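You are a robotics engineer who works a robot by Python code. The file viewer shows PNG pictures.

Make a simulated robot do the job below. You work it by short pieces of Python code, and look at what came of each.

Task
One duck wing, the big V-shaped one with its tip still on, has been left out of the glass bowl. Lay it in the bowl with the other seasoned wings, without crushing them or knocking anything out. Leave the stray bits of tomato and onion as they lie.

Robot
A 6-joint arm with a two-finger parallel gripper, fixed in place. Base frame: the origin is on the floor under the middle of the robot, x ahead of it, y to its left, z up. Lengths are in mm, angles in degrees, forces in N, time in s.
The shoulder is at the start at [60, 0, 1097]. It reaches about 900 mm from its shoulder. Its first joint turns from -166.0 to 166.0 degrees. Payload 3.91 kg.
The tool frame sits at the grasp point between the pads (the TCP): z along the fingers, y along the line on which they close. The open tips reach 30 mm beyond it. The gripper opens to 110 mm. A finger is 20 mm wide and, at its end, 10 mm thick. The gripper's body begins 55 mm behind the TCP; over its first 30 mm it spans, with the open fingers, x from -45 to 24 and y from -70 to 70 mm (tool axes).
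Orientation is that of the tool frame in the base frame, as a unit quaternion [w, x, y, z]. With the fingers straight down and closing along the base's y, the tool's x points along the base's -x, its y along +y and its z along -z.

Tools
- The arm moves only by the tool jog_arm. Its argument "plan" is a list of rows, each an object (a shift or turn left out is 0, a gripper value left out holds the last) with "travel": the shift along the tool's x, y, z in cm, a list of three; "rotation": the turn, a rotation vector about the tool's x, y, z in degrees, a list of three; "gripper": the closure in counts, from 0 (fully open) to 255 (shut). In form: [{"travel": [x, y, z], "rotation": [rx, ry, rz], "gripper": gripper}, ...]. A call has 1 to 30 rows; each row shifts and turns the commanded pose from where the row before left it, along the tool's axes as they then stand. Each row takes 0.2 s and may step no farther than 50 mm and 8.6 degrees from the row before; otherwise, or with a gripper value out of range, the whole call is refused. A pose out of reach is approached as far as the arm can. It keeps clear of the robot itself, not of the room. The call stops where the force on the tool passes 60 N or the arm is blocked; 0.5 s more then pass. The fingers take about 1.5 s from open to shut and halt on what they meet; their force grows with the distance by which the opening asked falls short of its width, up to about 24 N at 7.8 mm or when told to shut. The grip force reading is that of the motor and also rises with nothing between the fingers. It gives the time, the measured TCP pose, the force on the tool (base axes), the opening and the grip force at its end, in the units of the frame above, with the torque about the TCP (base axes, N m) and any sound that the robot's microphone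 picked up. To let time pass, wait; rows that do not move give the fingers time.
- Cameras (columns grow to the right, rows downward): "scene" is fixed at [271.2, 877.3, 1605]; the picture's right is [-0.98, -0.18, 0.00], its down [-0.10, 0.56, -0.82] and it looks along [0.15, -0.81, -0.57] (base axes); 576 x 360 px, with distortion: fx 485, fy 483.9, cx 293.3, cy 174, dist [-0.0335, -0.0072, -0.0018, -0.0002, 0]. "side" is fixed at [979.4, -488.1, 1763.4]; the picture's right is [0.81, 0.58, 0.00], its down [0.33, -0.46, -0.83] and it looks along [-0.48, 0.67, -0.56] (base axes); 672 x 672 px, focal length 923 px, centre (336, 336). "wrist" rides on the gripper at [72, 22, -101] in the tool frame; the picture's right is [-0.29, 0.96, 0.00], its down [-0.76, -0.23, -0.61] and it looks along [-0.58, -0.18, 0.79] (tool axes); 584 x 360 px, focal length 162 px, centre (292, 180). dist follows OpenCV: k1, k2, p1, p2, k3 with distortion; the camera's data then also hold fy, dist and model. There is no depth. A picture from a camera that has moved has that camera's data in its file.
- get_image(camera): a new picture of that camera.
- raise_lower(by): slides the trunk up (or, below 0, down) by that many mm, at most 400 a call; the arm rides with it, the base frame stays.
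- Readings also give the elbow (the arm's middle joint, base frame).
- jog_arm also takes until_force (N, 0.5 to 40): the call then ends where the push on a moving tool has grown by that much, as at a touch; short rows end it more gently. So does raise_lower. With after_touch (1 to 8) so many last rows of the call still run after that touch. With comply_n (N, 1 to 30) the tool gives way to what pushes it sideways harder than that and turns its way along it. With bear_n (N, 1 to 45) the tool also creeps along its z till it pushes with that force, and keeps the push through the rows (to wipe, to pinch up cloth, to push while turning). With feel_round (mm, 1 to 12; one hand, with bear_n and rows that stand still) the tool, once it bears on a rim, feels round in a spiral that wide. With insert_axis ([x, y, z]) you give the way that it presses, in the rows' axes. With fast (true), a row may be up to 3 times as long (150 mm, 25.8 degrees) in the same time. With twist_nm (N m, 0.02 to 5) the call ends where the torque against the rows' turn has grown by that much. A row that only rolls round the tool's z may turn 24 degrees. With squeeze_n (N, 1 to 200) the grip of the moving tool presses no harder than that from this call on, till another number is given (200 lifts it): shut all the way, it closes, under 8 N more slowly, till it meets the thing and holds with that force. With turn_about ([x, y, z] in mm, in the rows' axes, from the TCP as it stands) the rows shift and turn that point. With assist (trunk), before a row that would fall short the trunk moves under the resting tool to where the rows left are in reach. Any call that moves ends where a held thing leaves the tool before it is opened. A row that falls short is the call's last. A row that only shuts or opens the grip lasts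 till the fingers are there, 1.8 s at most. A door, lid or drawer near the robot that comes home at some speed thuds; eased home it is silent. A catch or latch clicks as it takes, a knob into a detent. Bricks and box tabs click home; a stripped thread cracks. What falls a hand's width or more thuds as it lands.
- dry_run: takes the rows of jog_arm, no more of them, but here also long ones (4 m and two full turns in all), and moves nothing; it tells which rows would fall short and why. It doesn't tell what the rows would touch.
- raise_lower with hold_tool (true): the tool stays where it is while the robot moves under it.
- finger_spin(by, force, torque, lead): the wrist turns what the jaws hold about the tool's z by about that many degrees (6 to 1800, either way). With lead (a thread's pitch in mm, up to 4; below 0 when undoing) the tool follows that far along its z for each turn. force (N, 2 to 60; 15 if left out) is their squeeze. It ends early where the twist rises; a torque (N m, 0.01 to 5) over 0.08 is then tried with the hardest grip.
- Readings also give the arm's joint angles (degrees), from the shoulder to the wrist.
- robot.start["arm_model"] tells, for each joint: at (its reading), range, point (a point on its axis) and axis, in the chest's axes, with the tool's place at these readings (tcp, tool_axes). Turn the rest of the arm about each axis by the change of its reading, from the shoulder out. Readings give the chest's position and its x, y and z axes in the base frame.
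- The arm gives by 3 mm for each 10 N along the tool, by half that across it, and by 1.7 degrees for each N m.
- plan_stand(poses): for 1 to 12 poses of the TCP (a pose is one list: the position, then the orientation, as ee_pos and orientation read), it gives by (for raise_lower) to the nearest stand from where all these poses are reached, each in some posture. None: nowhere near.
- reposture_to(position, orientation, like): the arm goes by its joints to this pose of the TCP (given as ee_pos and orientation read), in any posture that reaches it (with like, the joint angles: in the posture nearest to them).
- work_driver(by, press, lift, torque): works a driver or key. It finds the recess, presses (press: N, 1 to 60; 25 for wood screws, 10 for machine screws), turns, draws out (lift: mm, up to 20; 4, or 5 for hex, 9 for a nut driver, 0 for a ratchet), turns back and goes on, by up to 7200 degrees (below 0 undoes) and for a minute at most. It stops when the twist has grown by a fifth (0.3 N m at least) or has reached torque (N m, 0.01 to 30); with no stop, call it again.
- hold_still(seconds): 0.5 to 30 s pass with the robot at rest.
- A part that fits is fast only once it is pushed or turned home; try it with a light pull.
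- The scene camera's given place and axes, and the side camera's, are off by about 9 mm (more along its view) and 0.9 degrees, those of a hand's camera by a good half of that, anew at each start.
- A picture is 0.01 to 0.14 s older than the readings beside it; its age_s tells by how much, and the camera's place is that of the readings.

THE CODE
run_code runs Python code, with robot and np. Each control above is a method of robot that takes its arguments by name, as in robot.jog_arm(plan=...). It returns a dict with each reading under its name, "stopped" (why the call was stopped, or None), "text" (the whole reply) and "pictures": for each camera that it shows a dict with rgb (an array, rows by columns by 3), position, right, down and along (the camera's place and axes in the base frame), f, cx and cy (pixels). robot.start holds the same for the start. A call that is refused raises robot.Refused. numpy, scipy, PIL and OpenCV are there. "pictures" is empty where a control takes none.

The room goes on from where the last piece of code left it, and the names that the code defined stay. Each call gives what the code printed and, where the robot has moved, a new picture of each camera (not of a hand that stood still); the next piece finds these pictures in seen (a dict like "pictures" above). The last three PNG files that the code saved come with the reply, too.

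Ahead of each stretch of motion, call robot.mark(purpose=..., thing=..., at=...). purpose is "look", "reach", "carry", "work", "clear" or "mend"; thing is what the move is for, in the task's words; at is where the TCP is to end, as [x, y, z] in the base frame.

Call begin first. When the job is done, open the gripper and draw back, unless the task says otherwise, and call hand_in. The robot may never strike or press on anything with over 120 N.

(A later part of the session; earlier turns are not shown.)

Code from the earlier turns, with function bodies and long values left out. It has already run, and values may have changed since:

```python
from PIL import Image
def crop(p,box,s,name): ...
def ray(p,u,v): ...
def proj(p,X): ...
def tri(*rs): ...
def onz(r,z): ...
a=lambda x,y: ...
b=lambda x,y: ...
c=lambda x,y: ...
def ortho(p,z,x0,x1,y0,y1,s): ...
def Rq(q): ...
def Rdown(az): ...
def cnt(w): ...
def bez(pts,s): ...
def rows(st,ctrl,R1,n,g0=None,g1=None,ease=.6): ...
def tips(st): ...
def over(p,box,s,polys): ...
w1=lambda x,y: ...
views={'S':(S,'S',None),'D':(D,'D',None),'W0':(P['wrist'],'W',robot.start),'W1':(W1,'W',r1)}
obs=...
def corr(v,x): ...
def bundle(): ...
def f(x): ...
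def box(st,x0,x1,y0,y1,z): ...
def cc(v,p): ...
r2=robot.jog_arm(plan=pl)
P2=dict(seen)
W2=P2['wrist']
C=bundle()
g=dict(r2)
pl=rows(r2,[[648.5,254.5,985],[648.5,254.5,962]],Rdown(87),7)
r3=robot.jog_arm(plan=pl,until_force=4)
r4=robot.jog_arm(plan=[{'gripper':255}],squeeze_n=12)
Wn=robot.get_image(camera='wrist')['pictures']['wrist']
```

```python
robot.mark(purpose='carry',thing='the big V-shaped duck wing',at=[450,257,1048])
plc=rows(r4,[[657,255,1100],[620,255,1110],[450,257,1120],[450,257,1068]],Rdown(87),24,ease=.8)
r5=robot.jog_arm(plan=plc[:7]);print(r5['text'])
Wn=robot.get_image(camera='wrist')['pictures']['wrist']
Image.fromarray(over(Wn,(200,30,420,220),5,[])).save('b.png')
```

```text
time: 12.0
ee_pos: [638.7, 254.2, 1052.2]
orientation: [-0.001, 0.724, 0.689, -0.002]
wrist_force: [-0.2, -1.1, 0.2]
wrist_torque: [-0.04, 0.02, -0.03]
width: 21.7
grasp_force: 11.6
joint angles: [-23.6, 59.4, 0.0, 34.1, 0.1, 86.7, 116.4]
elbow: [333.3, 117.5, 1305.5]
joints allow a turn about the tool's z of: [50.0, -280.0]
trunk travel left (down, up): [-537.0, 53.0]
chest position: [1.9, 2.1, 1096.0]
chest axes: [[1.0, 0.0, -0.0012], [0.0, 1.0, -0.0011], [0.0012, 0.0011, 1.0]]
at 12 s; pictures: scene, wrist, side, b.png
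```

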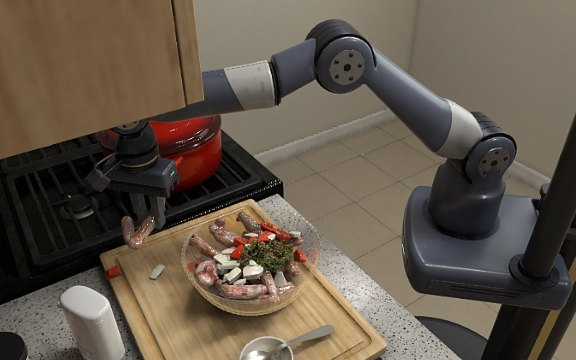

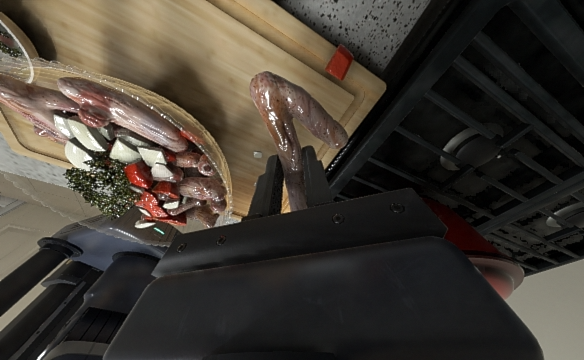

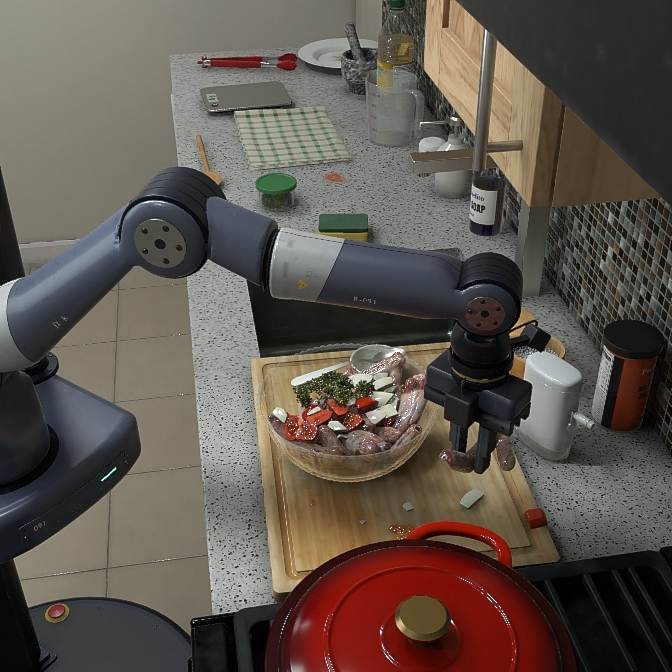

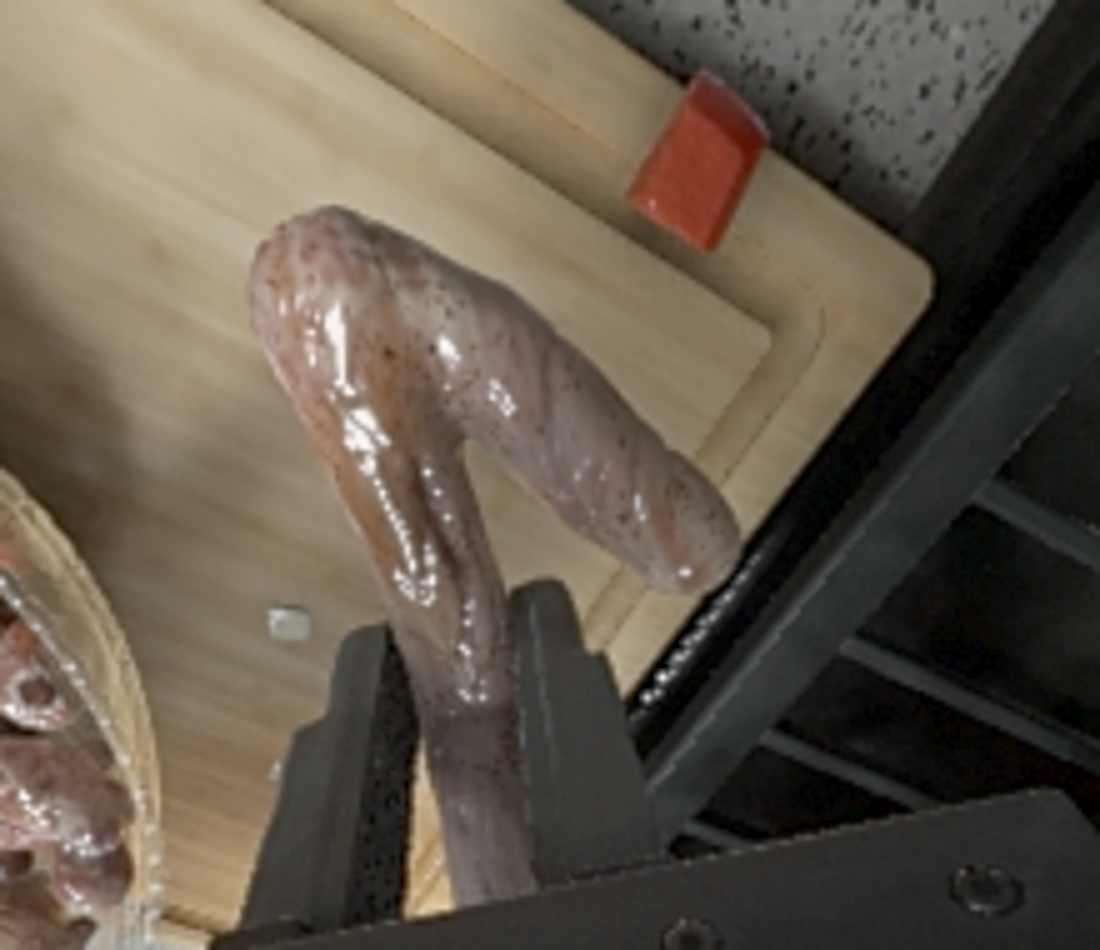

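```python
P5=dict(seen)
r6=robot.jog_arm(plan=plc[7:]);print(r6['text'])
Q={k:robot.get_image(camera=k)['pictures'][k] for k in('scene','side','wrist')}
crop(Q['scene'],(170,180,340,330),6,'a.png');crop(Q['side'],(240,320,460,500),5,'c.png')
Image.fromarray(over(Q['wrist'],(170,10,450,230),4,[])).save('b.png')
```

```text
time: 15.7
ee_pos: [450.3, 255.9, 1067.3]
orientation: [-0.001, 0.724, 0.689, -0.002]
wrist_force: [0.0, -0.3, -0.6]
wrist_torque: [-0.03, -0.02, -0.02]
width: 21.7
grasp_force: 11.5
joint angles: [-33.2, 31.4, 0.0, 80.0, 0.1, 68.7, 126.0]
elbow: [197.8, 89.4, 1424.0]
joints allow a turn about the tool's z of: [40.0, -290.0]
trunk travel left (down, up): [-537.0, 53.0]
chest position: [0.7, 2.5, 1096.6]
chest axes: [[1.0, 0.0, -0.0006], [0.0, 1.0, -0.0011], [0.0006, 0.0011, 1.0]]
at 16 s; pictures: scene, wrist, side, a.png, c.png, b.png
```

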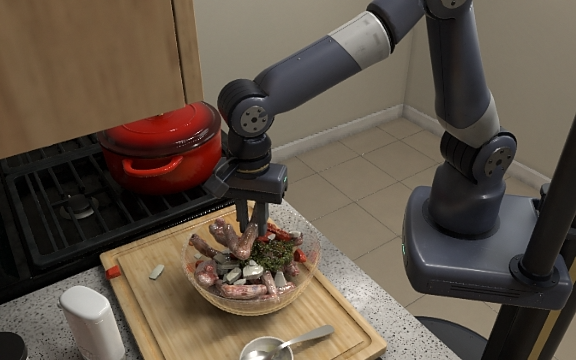

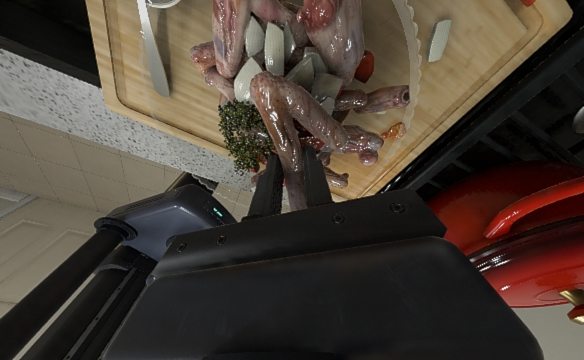

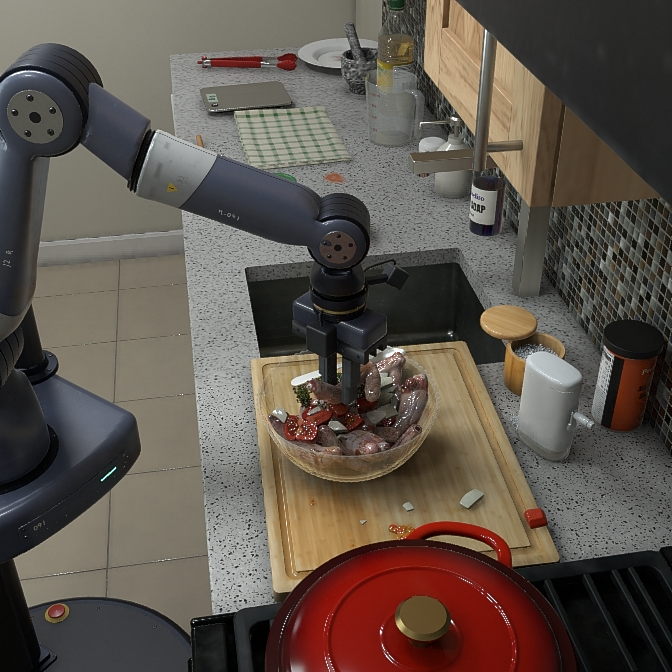

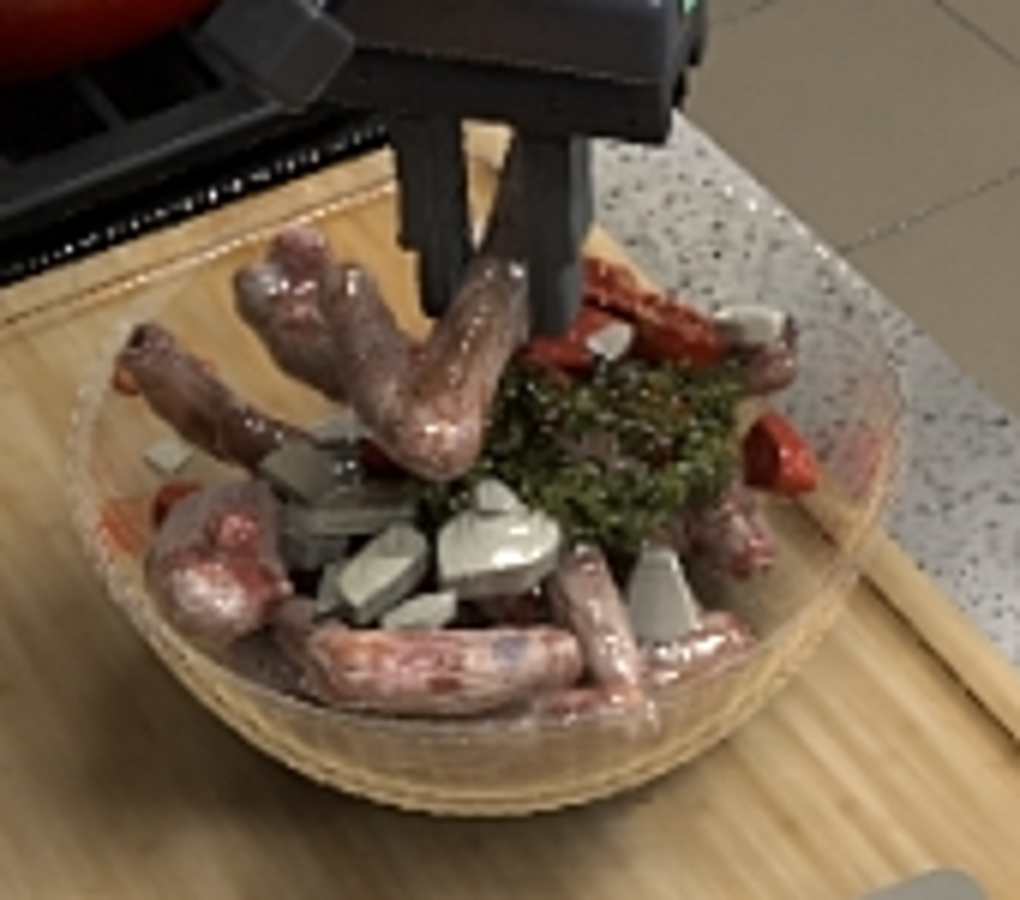

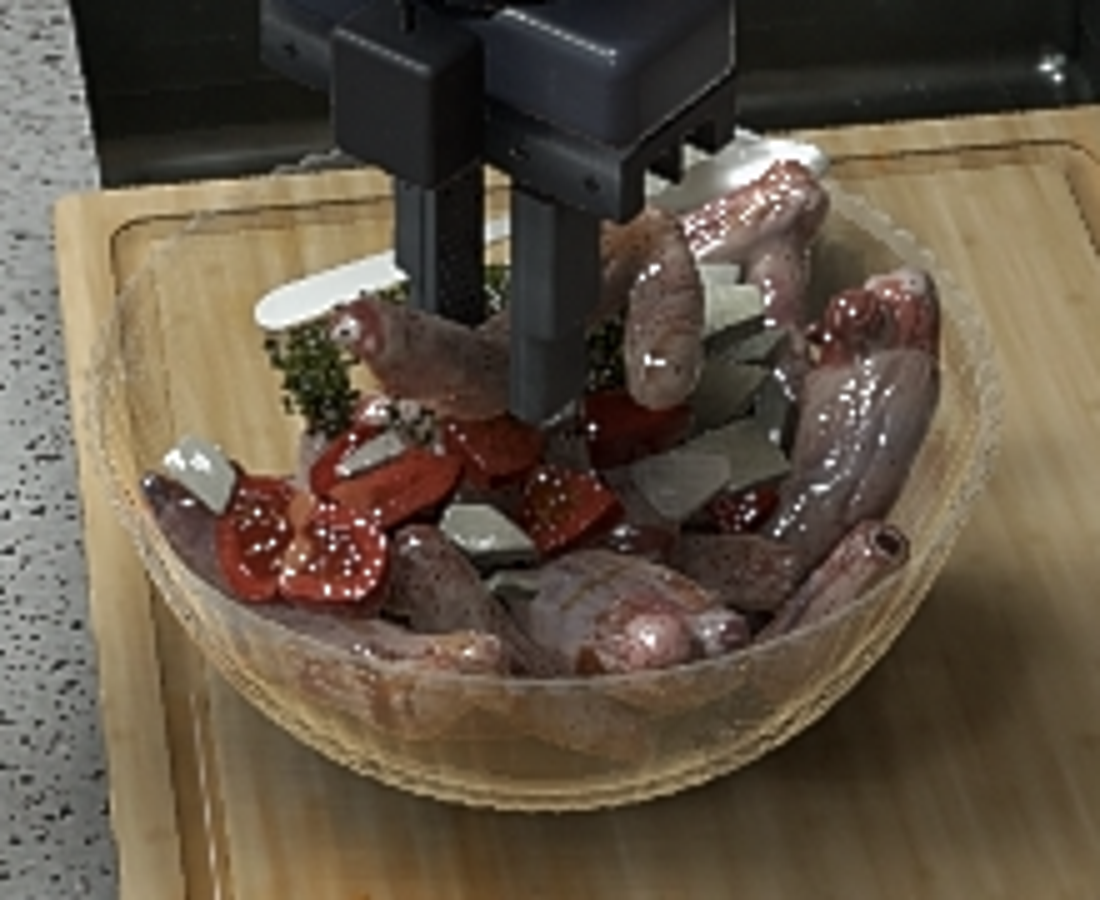

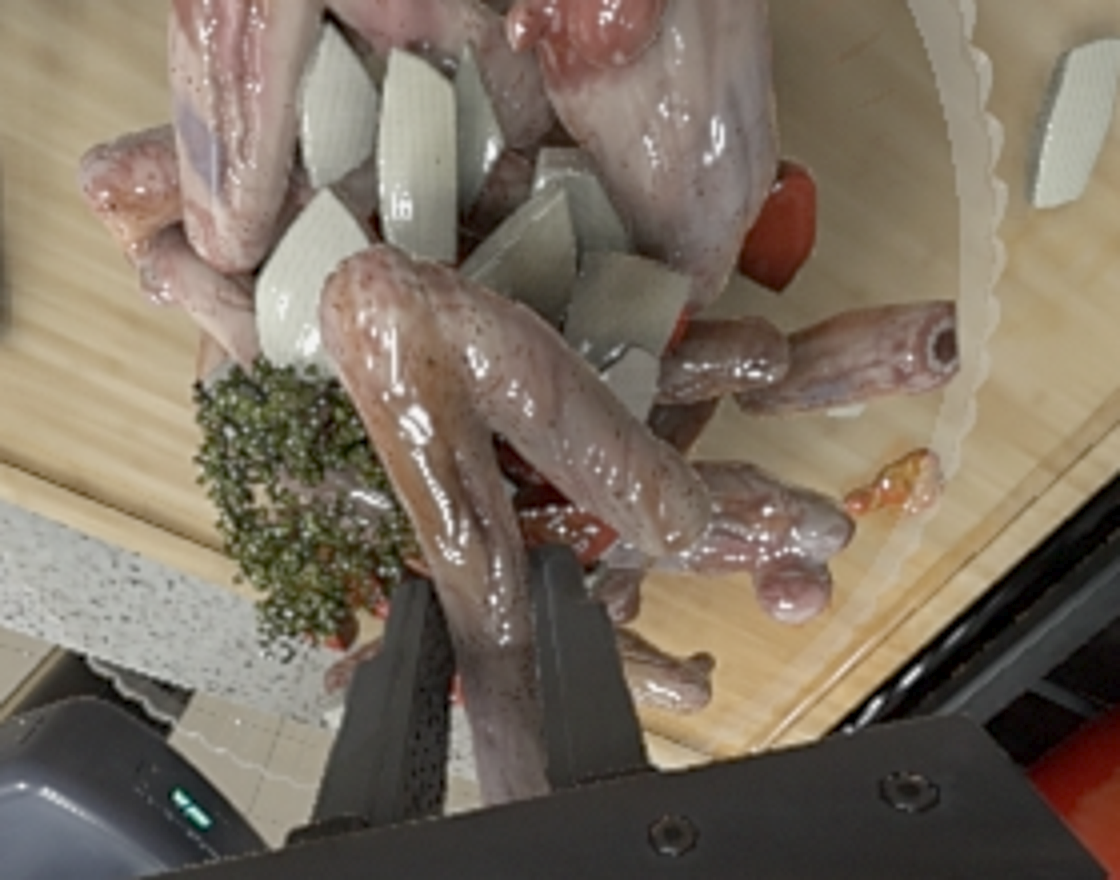

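```python
steps=[3,3,2.5,2,1.5]+[1.1]*18
r7=robot.jog_arm(plan=[{'travel':[0,0,s/10]} for s in steps],until_force=2);print(r7['stopped']);print(r7['text'])
def look():
    Q={k:robot.get_image(camera=k)['pictures'][k] for k in('scene','side','wrist')}
    crop(Q['scene'],(170,180,340,330),6,'a.png');crop(Q['side'],(240,320,460,500),5,'c.png')
    Image.fromarray(over(Q['wrist'],(170,10,450,230),4,[])).save('b.png');return Q
Q7=look()
```

```text
stopped in row 12: the force on the tool changed by as much as was asked; the commanded pose now lies on the row's line, as far along as the tool got
time: 18.7
ee_pos: [449.0, 255.9, 1049.1]
orientation: [-0.001, 0.724, 0.689, -0.001]
wrist_force: [-0.7, -0.4, -0.2]
wrist_torque: [0.03, 0.0, 0.01]
width: 21.7
grasp_force: 11.7
joint angles: [-33.2, 32.6, 0.0, 81.4, 0.1, 66.0, 126.1]
elbow: [206.6, 93.1, 1420.5]
joints allow a turn about the tool's z of: [40.0, -290.0]
trunk travel left (down, up): [-537.0, 53.0]
chest position: [0.7, 2.5, 1096.6]
chest axes: [[1.0, 0.0, -0.0006], [0.0, 1.0, -0.0011], [0.0006, 0.0011, 1.0]]
stopped in row 12: the force on the tool changed by as much as was asked; the commanded pose now lies on the row's line, as far along as the tool got
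at 21 s; pictures: scene, wrist, side, a.png, c.png, b.png
```

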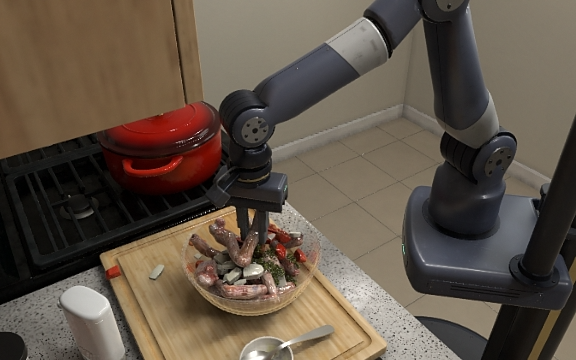

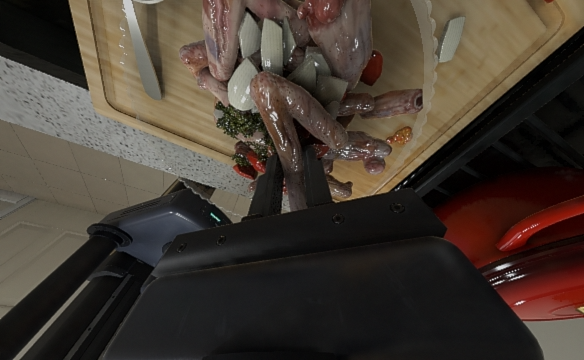

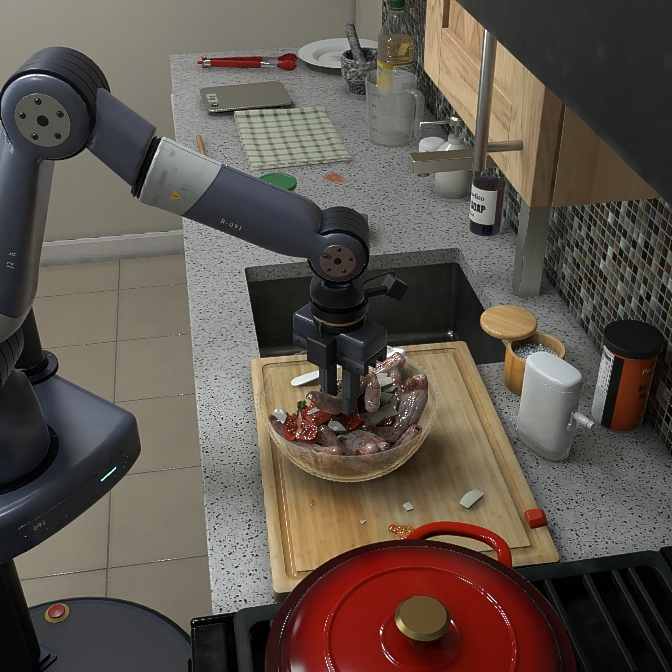

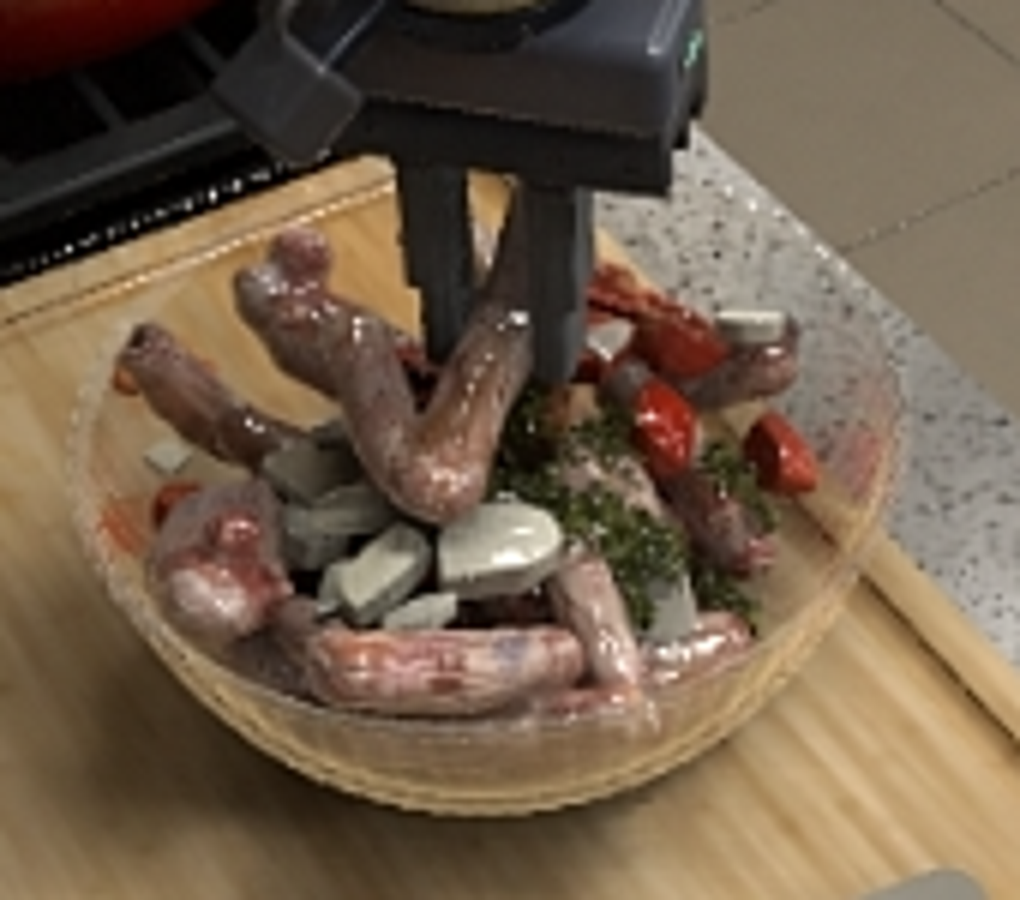

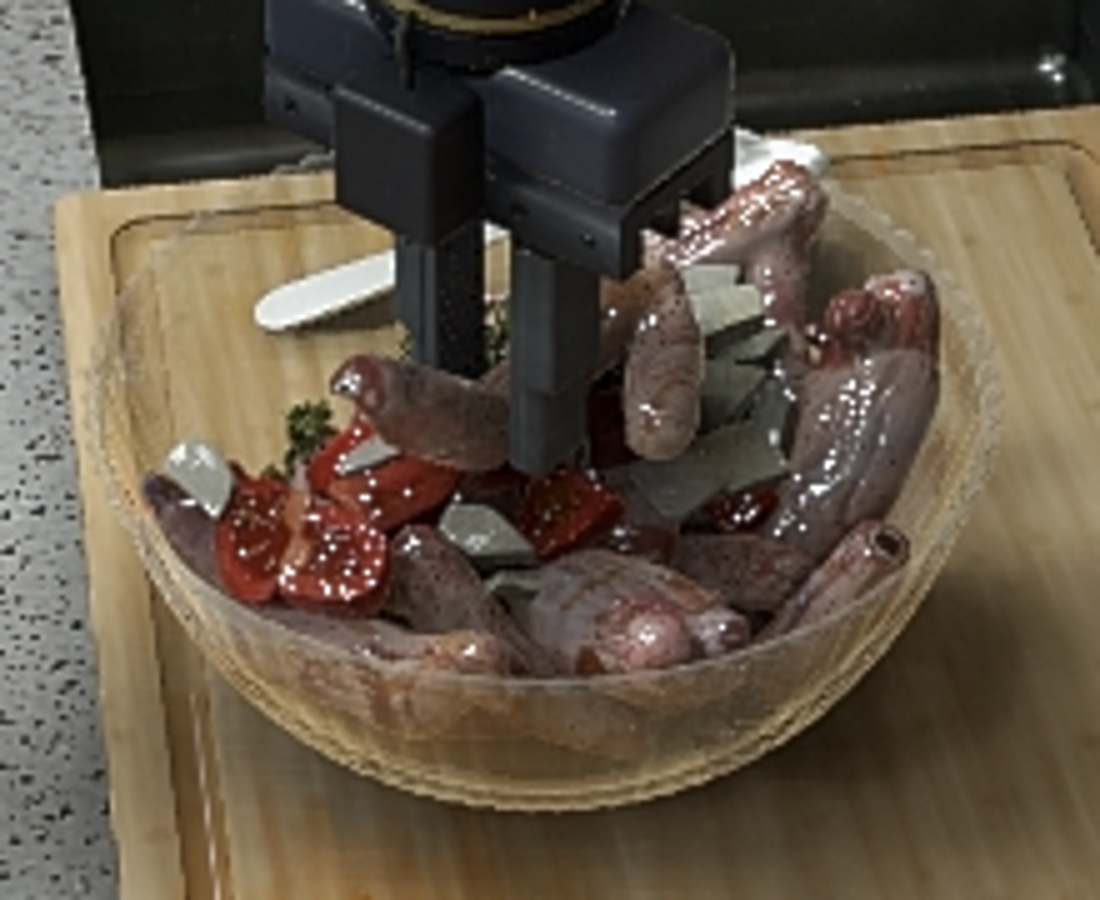

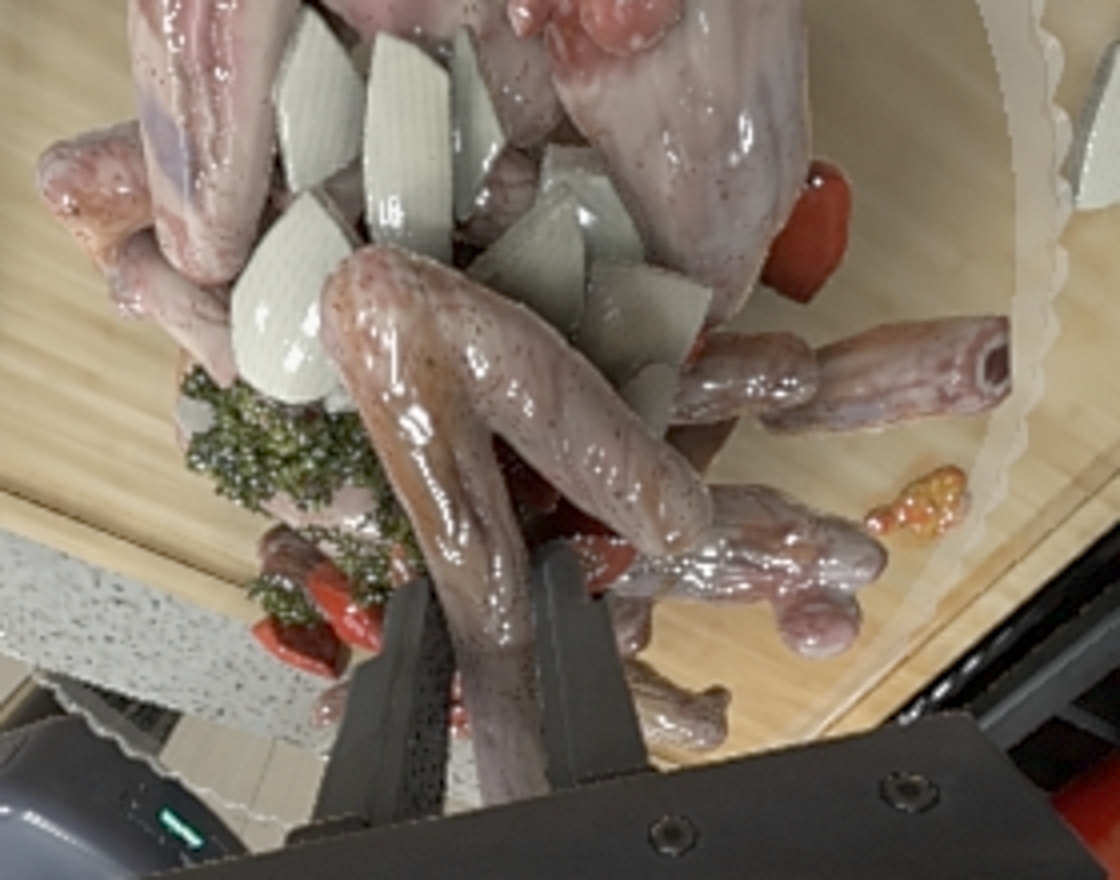

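```python
r8=robot.hold_still(seconds=1);print(r8['text'])
```

```text
time: 25.2
ee_pos: [449.0, 255.9, 1049.0]
orientation: [-0.002, 0.724, 0.689, -0.002]
wrist_force: [0.5, -0.3, -0.3]
mean force: [-0.05, 0.02, -0.22]
wrist_torque: [-0.01, 0.04, 0.03]
width: 21.7
grasp_force: 10.9
joint angles: [-33.2, 32.6, 0.0, 81.4, 0.1, 66.1, 126.1]
elbow: [206.6, 93.1, 1420.5]
trunk travel left (down, up): [-537.0, 53.0]
chest position: [0.7, 2.5, 1096.6]
chest axes: [[1.0, 0.0, -0.0006], [0.0, 1.0, -0.0011], [0.0006, 0.0011, 1.0]]
at 25 s; pictures: scene, wrist, side
```

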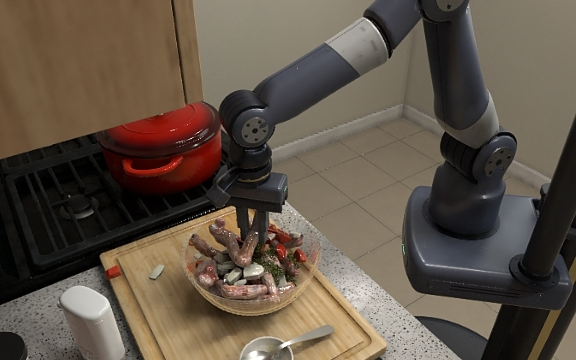

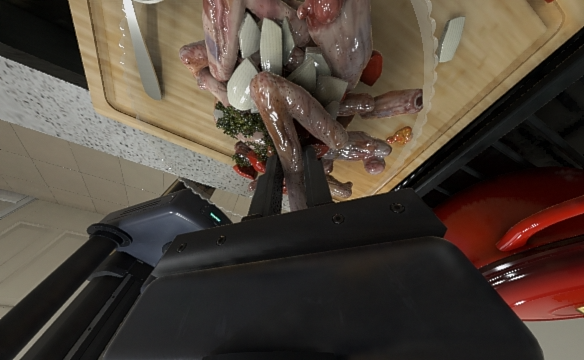

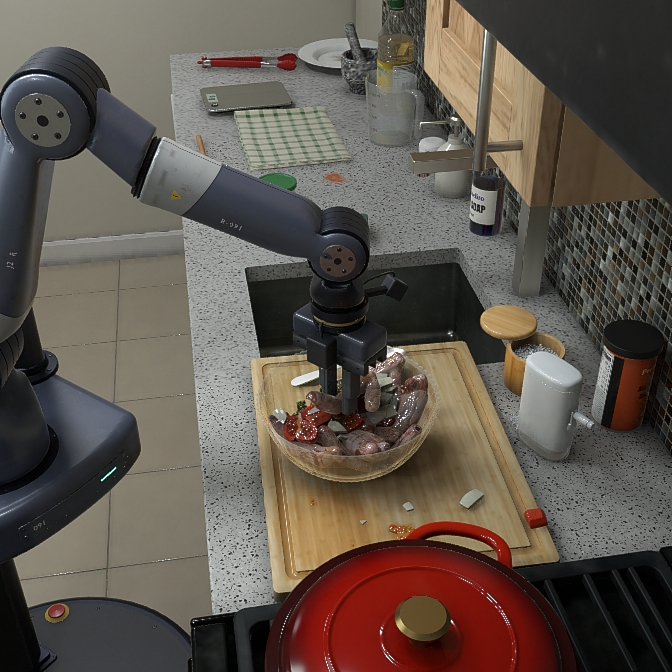

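```python
r9=robot.jog_arm(plan=[{'travel':[0,0,.08]}]*12,until_force=1.5);print(r9['text'])
Q9=look()
```

```text
time: 30.0
ee_pos: [448.8, 255.8, 1048.9]
orientation: [-0.001, 0.724, 0.689, -0.001]
wrist_force: [-0.3, 0.0, 0.5]
wrist_torque: [-0.01, -0.02, 0.0]
width: 21.5
grasp_force: 11.4
joint angles: [-33.2, 32.6, 0.0, 81.5, 0.1, 66.0, 126.1]
elbow: [206.6, 93.1, 1420.5]
joints allow a turn about the tool's z of: [40.0, -290.0]
trunk travel left (down, up): [-537.0, 53.0]
chest position: [0.7, 2.5, 1096.6]
chest axes: [[1.0, 0.0, -0.0006], [0.0, 1.0, -0.0011], [0.0006, 0.0011, 1.0]]
stopped in row 3: the force on the tool changed by as much as was asked; the commanded pose now lies on the row's line, as far along as the tool got
at 32 s; pictures: scene, wrist, side, a.png, c.png, b.png
```

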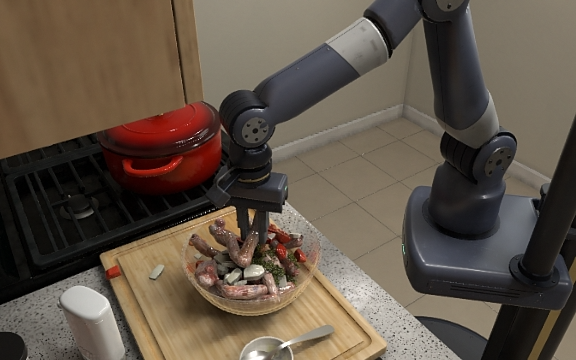

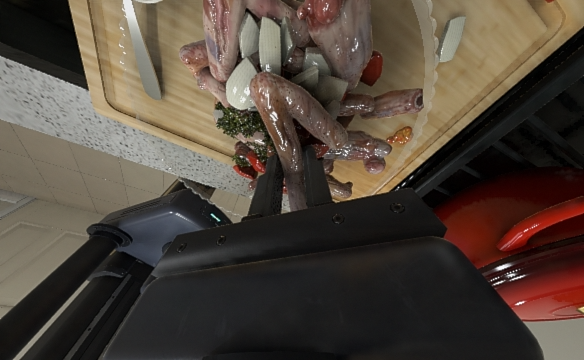

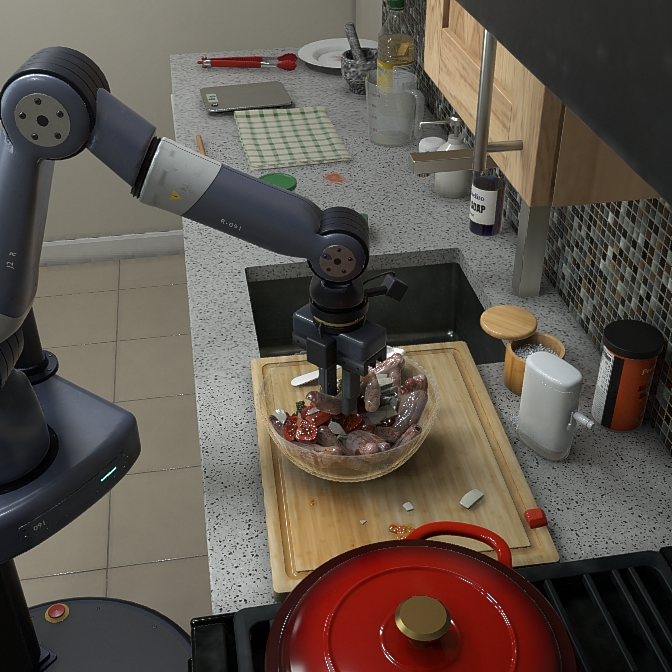

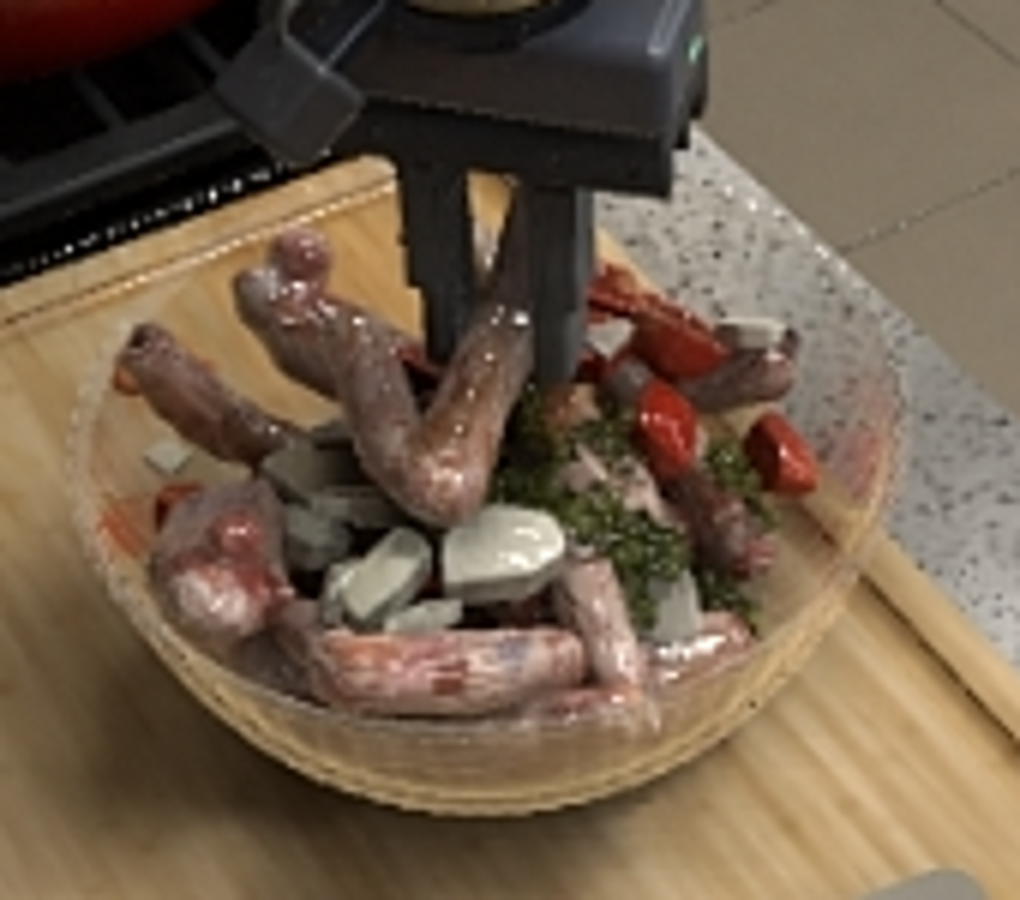

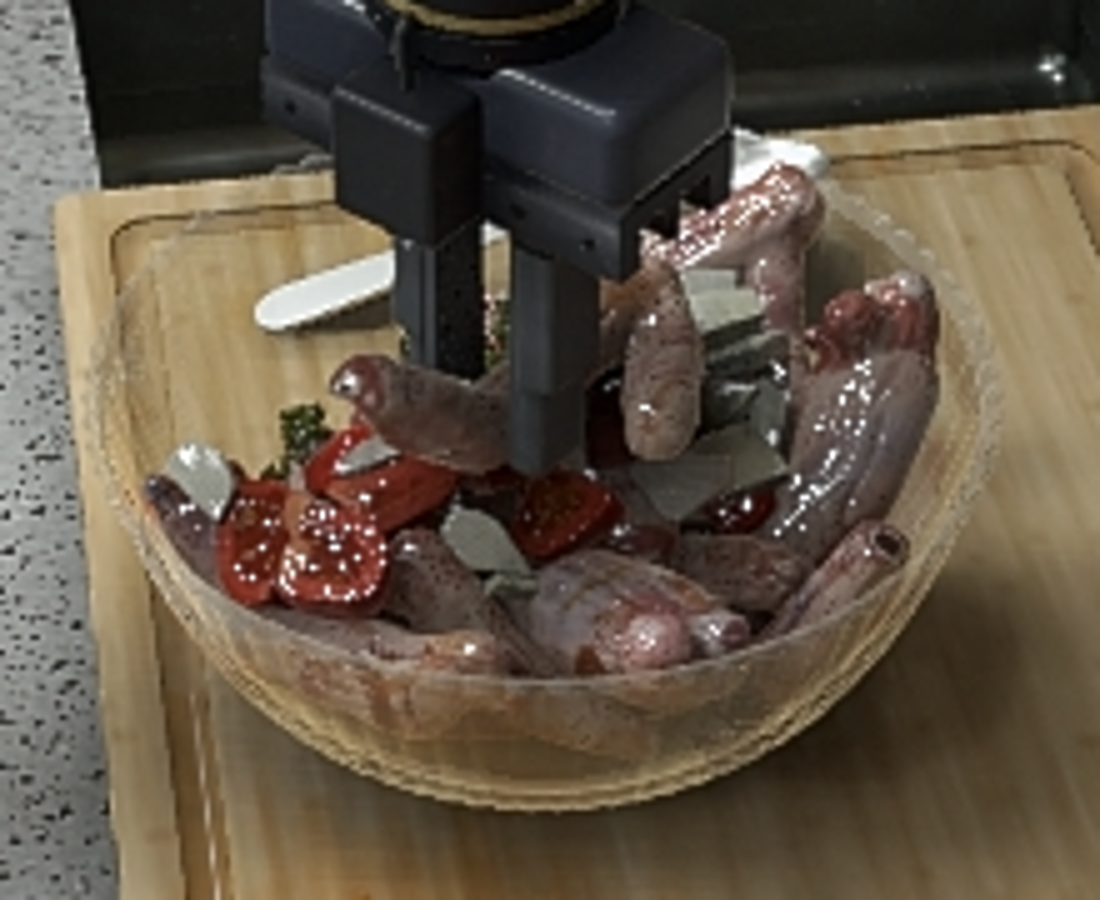

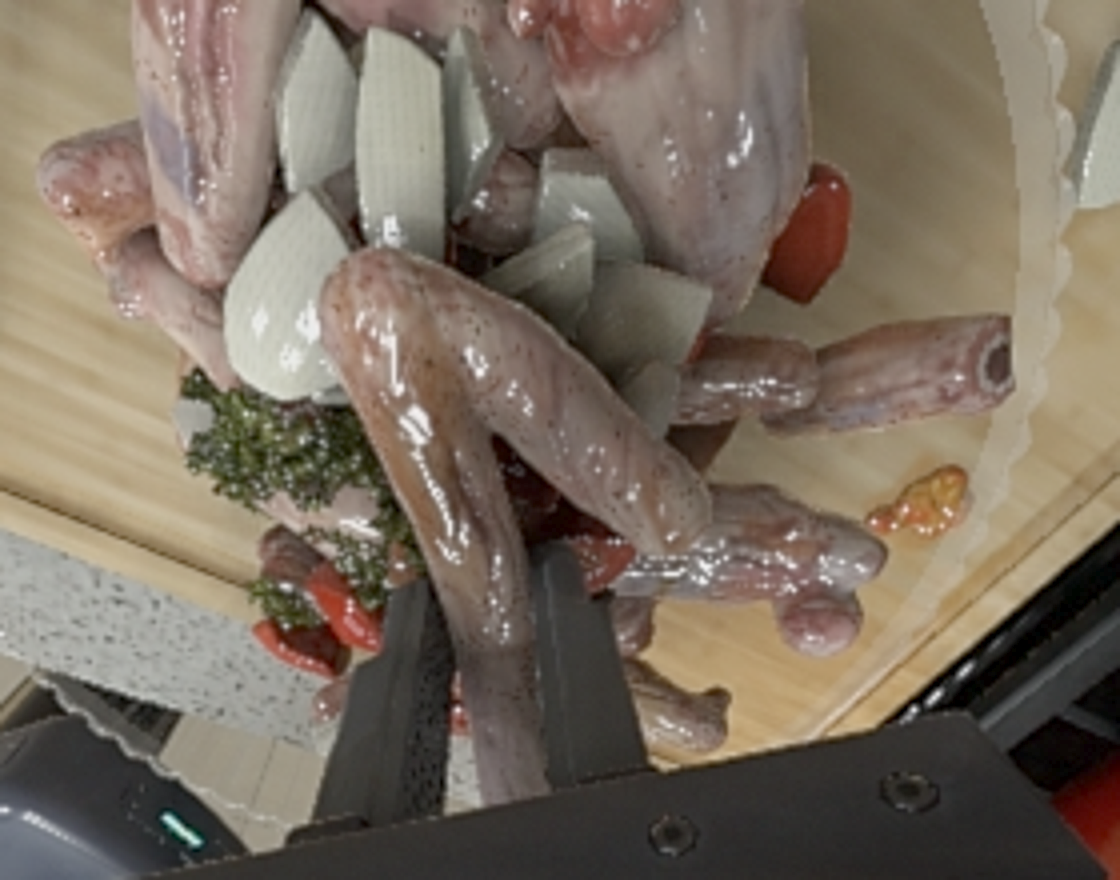

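```python
robot.mark(purpose='clear',thing='the big V-shaped duck wing',at=[400,250,1190])
r10=robot.jog_arm(plan=[{'gripper':cnt(26)},{'gripper':cnt(31)},{'gripper':cnt(36)},{}]);print(r10['text'])
Q10=look()
```

```text
time: 34.0
ee_pos: [448.8, 255.7, 1048.6]
orientation: [0.001, 0.725, 0.689, 0.001]
wrist_force: [1.1, -0.9, 0.6]
mean force: [-0.12, 0.09, 0.1]
wrist_torque: [-0.03, 0.0, 0.0]
width: 35.5
grasp_force: 0.1
joint angles: [-33.3, 32.5, 0.0, 81.7, -0.2, 65.6, 126.3]
elbow: [201.8, 95.1, 1418.6]
joints allow a turn about the tool's z of: [40.0, -290.0]
trunk travel left (down, up): [-537.0, 53.0]
chest position: [0.7, 2.4, 1096.6]
chest axes: [[1.0, 0.0, -0.0006], [0.0, 1.0, -0.001], [0.0006, 0.001, 1.0]]
at 36 s; pictures: scene, wrist, side, a.png, c.png, b.png
```

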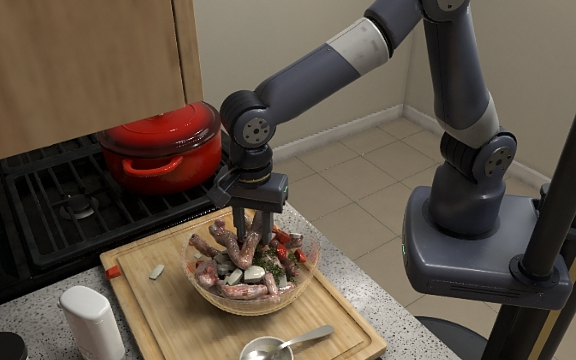

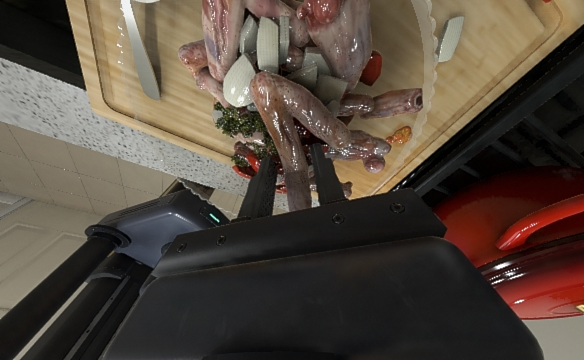

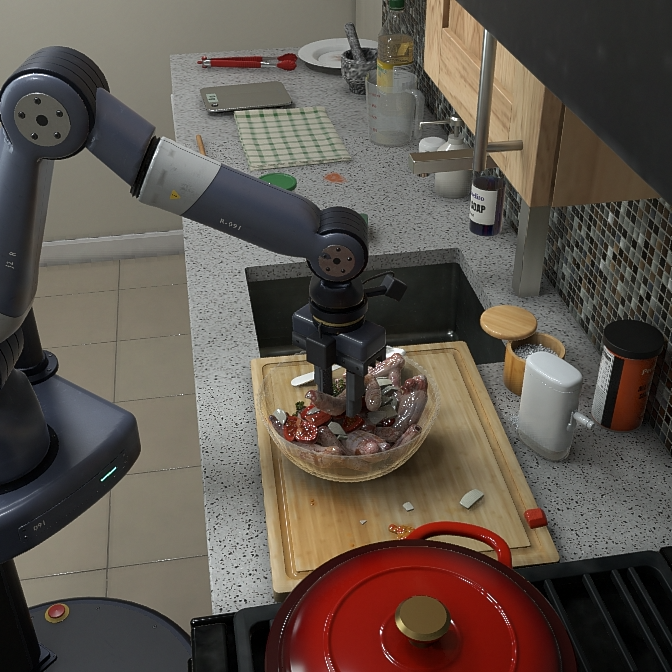

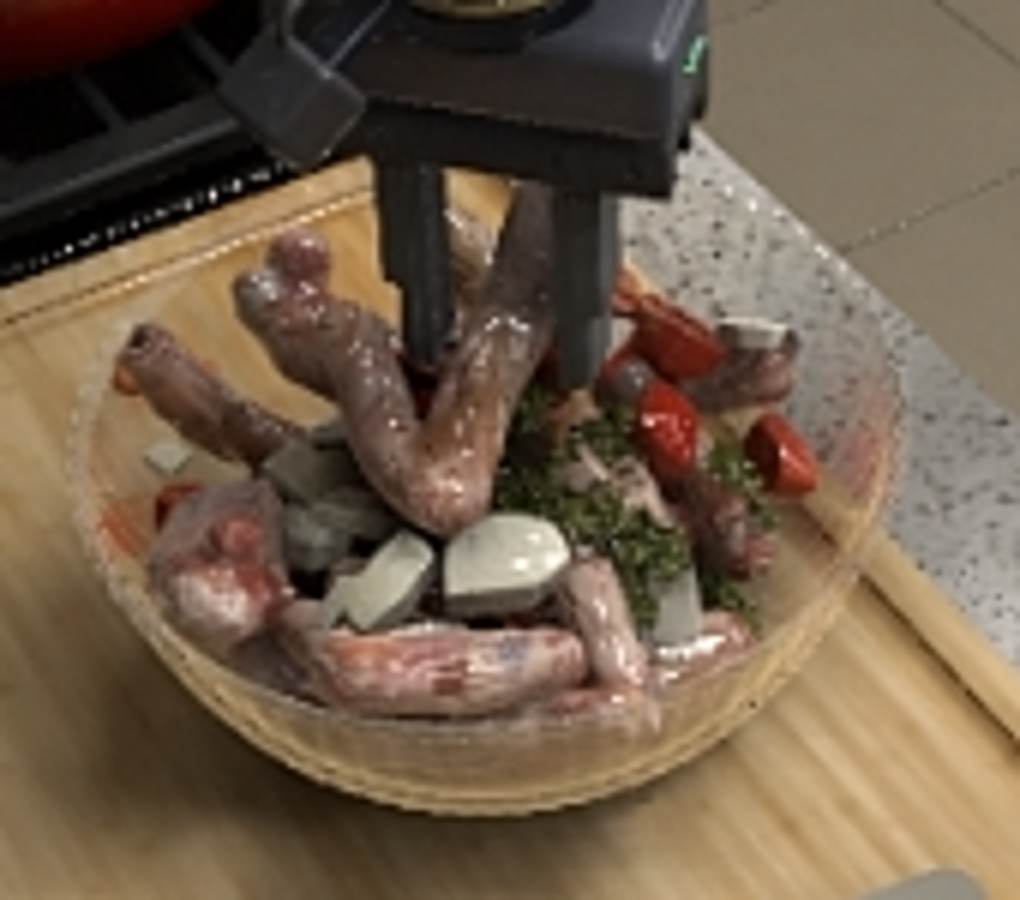

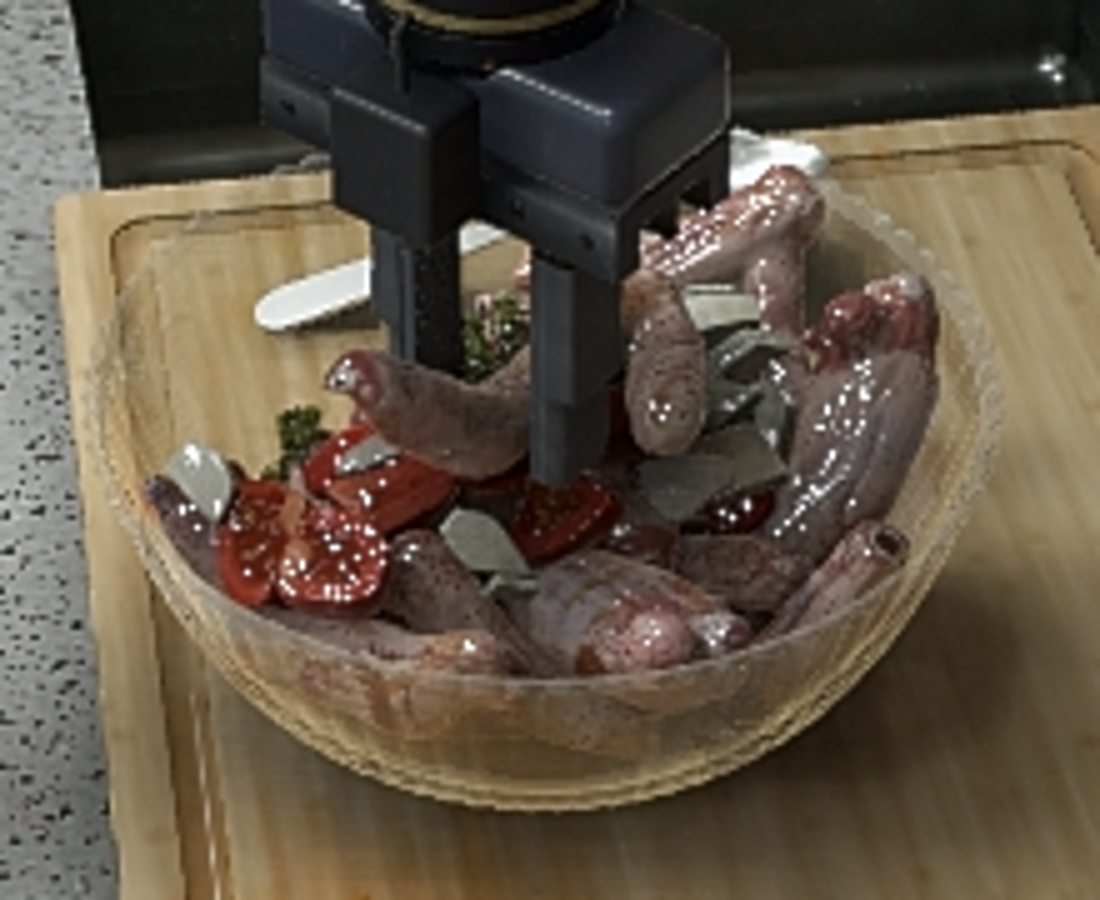

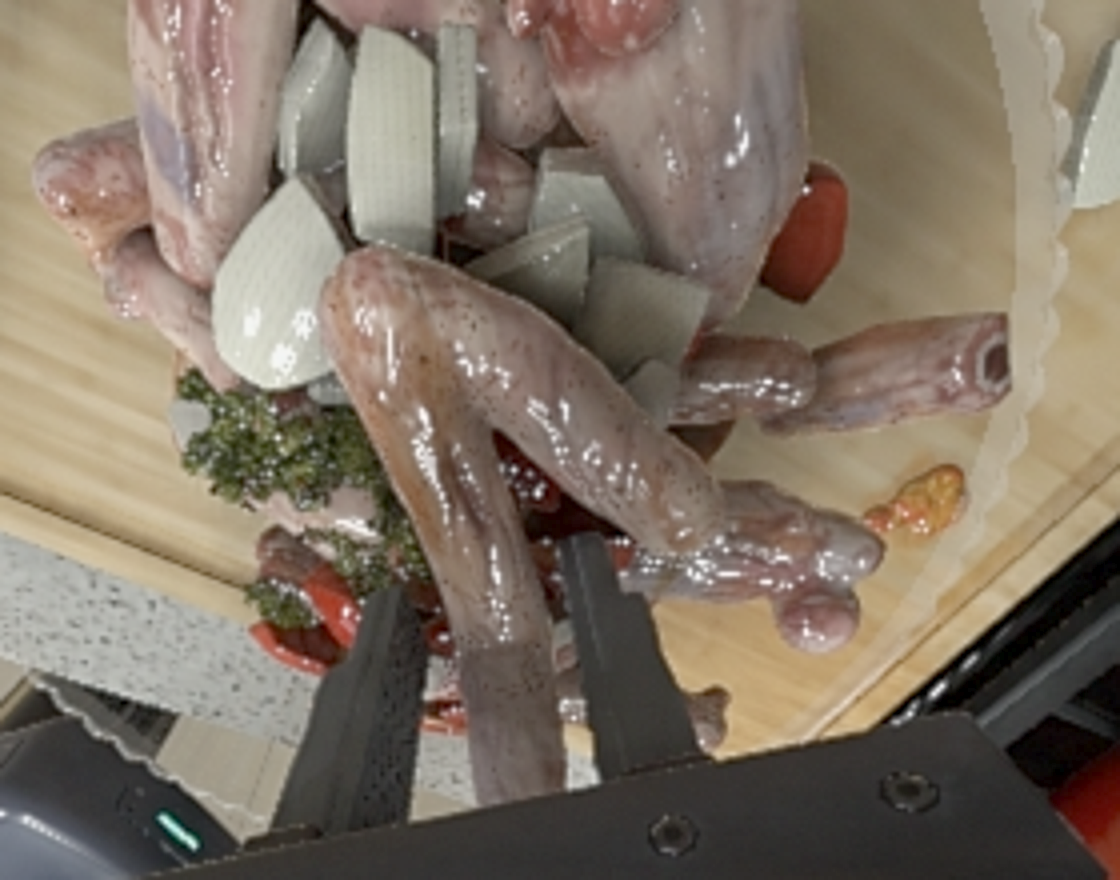

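```python
pl=rows(r10,[[449,256,1120],[449,256,1165],[400,250,1190]],Rdown(87),13,ease=.85)
for i,r in enumerate(pl):
    if i>=6: r['gripper']=int(round(cnt(36)*max(0,1-(i-5)/6)))
r11=robot.jog_arm(plan=pl);print(r11['text'])
Q11=look()
```

```text
time: 42.3
ee_pos: [400.6, 249.8, 1189.9]
orientation: [0.0, 0.724, 0.69, 0.001]
wrist_force: [0.4, 0.4, 0.3]
wrist_torque: [-0.01, 0.01, -0.01]
width: 109.6
grasp_force: 0.0
joint angles: [-36.2, 18.6, 0.0, 75.9, 0.1, 85.4, 129.1]
elbow: [132.8, 52.9, 1450.6]
joints allow a turn about the tool's z of: [40.0, -300.0]
trunk travel left (down, up): [-537.0, 53.0]
chest position: [0.4, 2.4, 1096.6]
chest axes: [[1.0, 0.0, -0.0004], [0.0, 1.0, -0.001], [0.0004, 0.001, 1.0]]
at 44 s; pictures: scene, wrist, side, a.png, c.png, b.png
```

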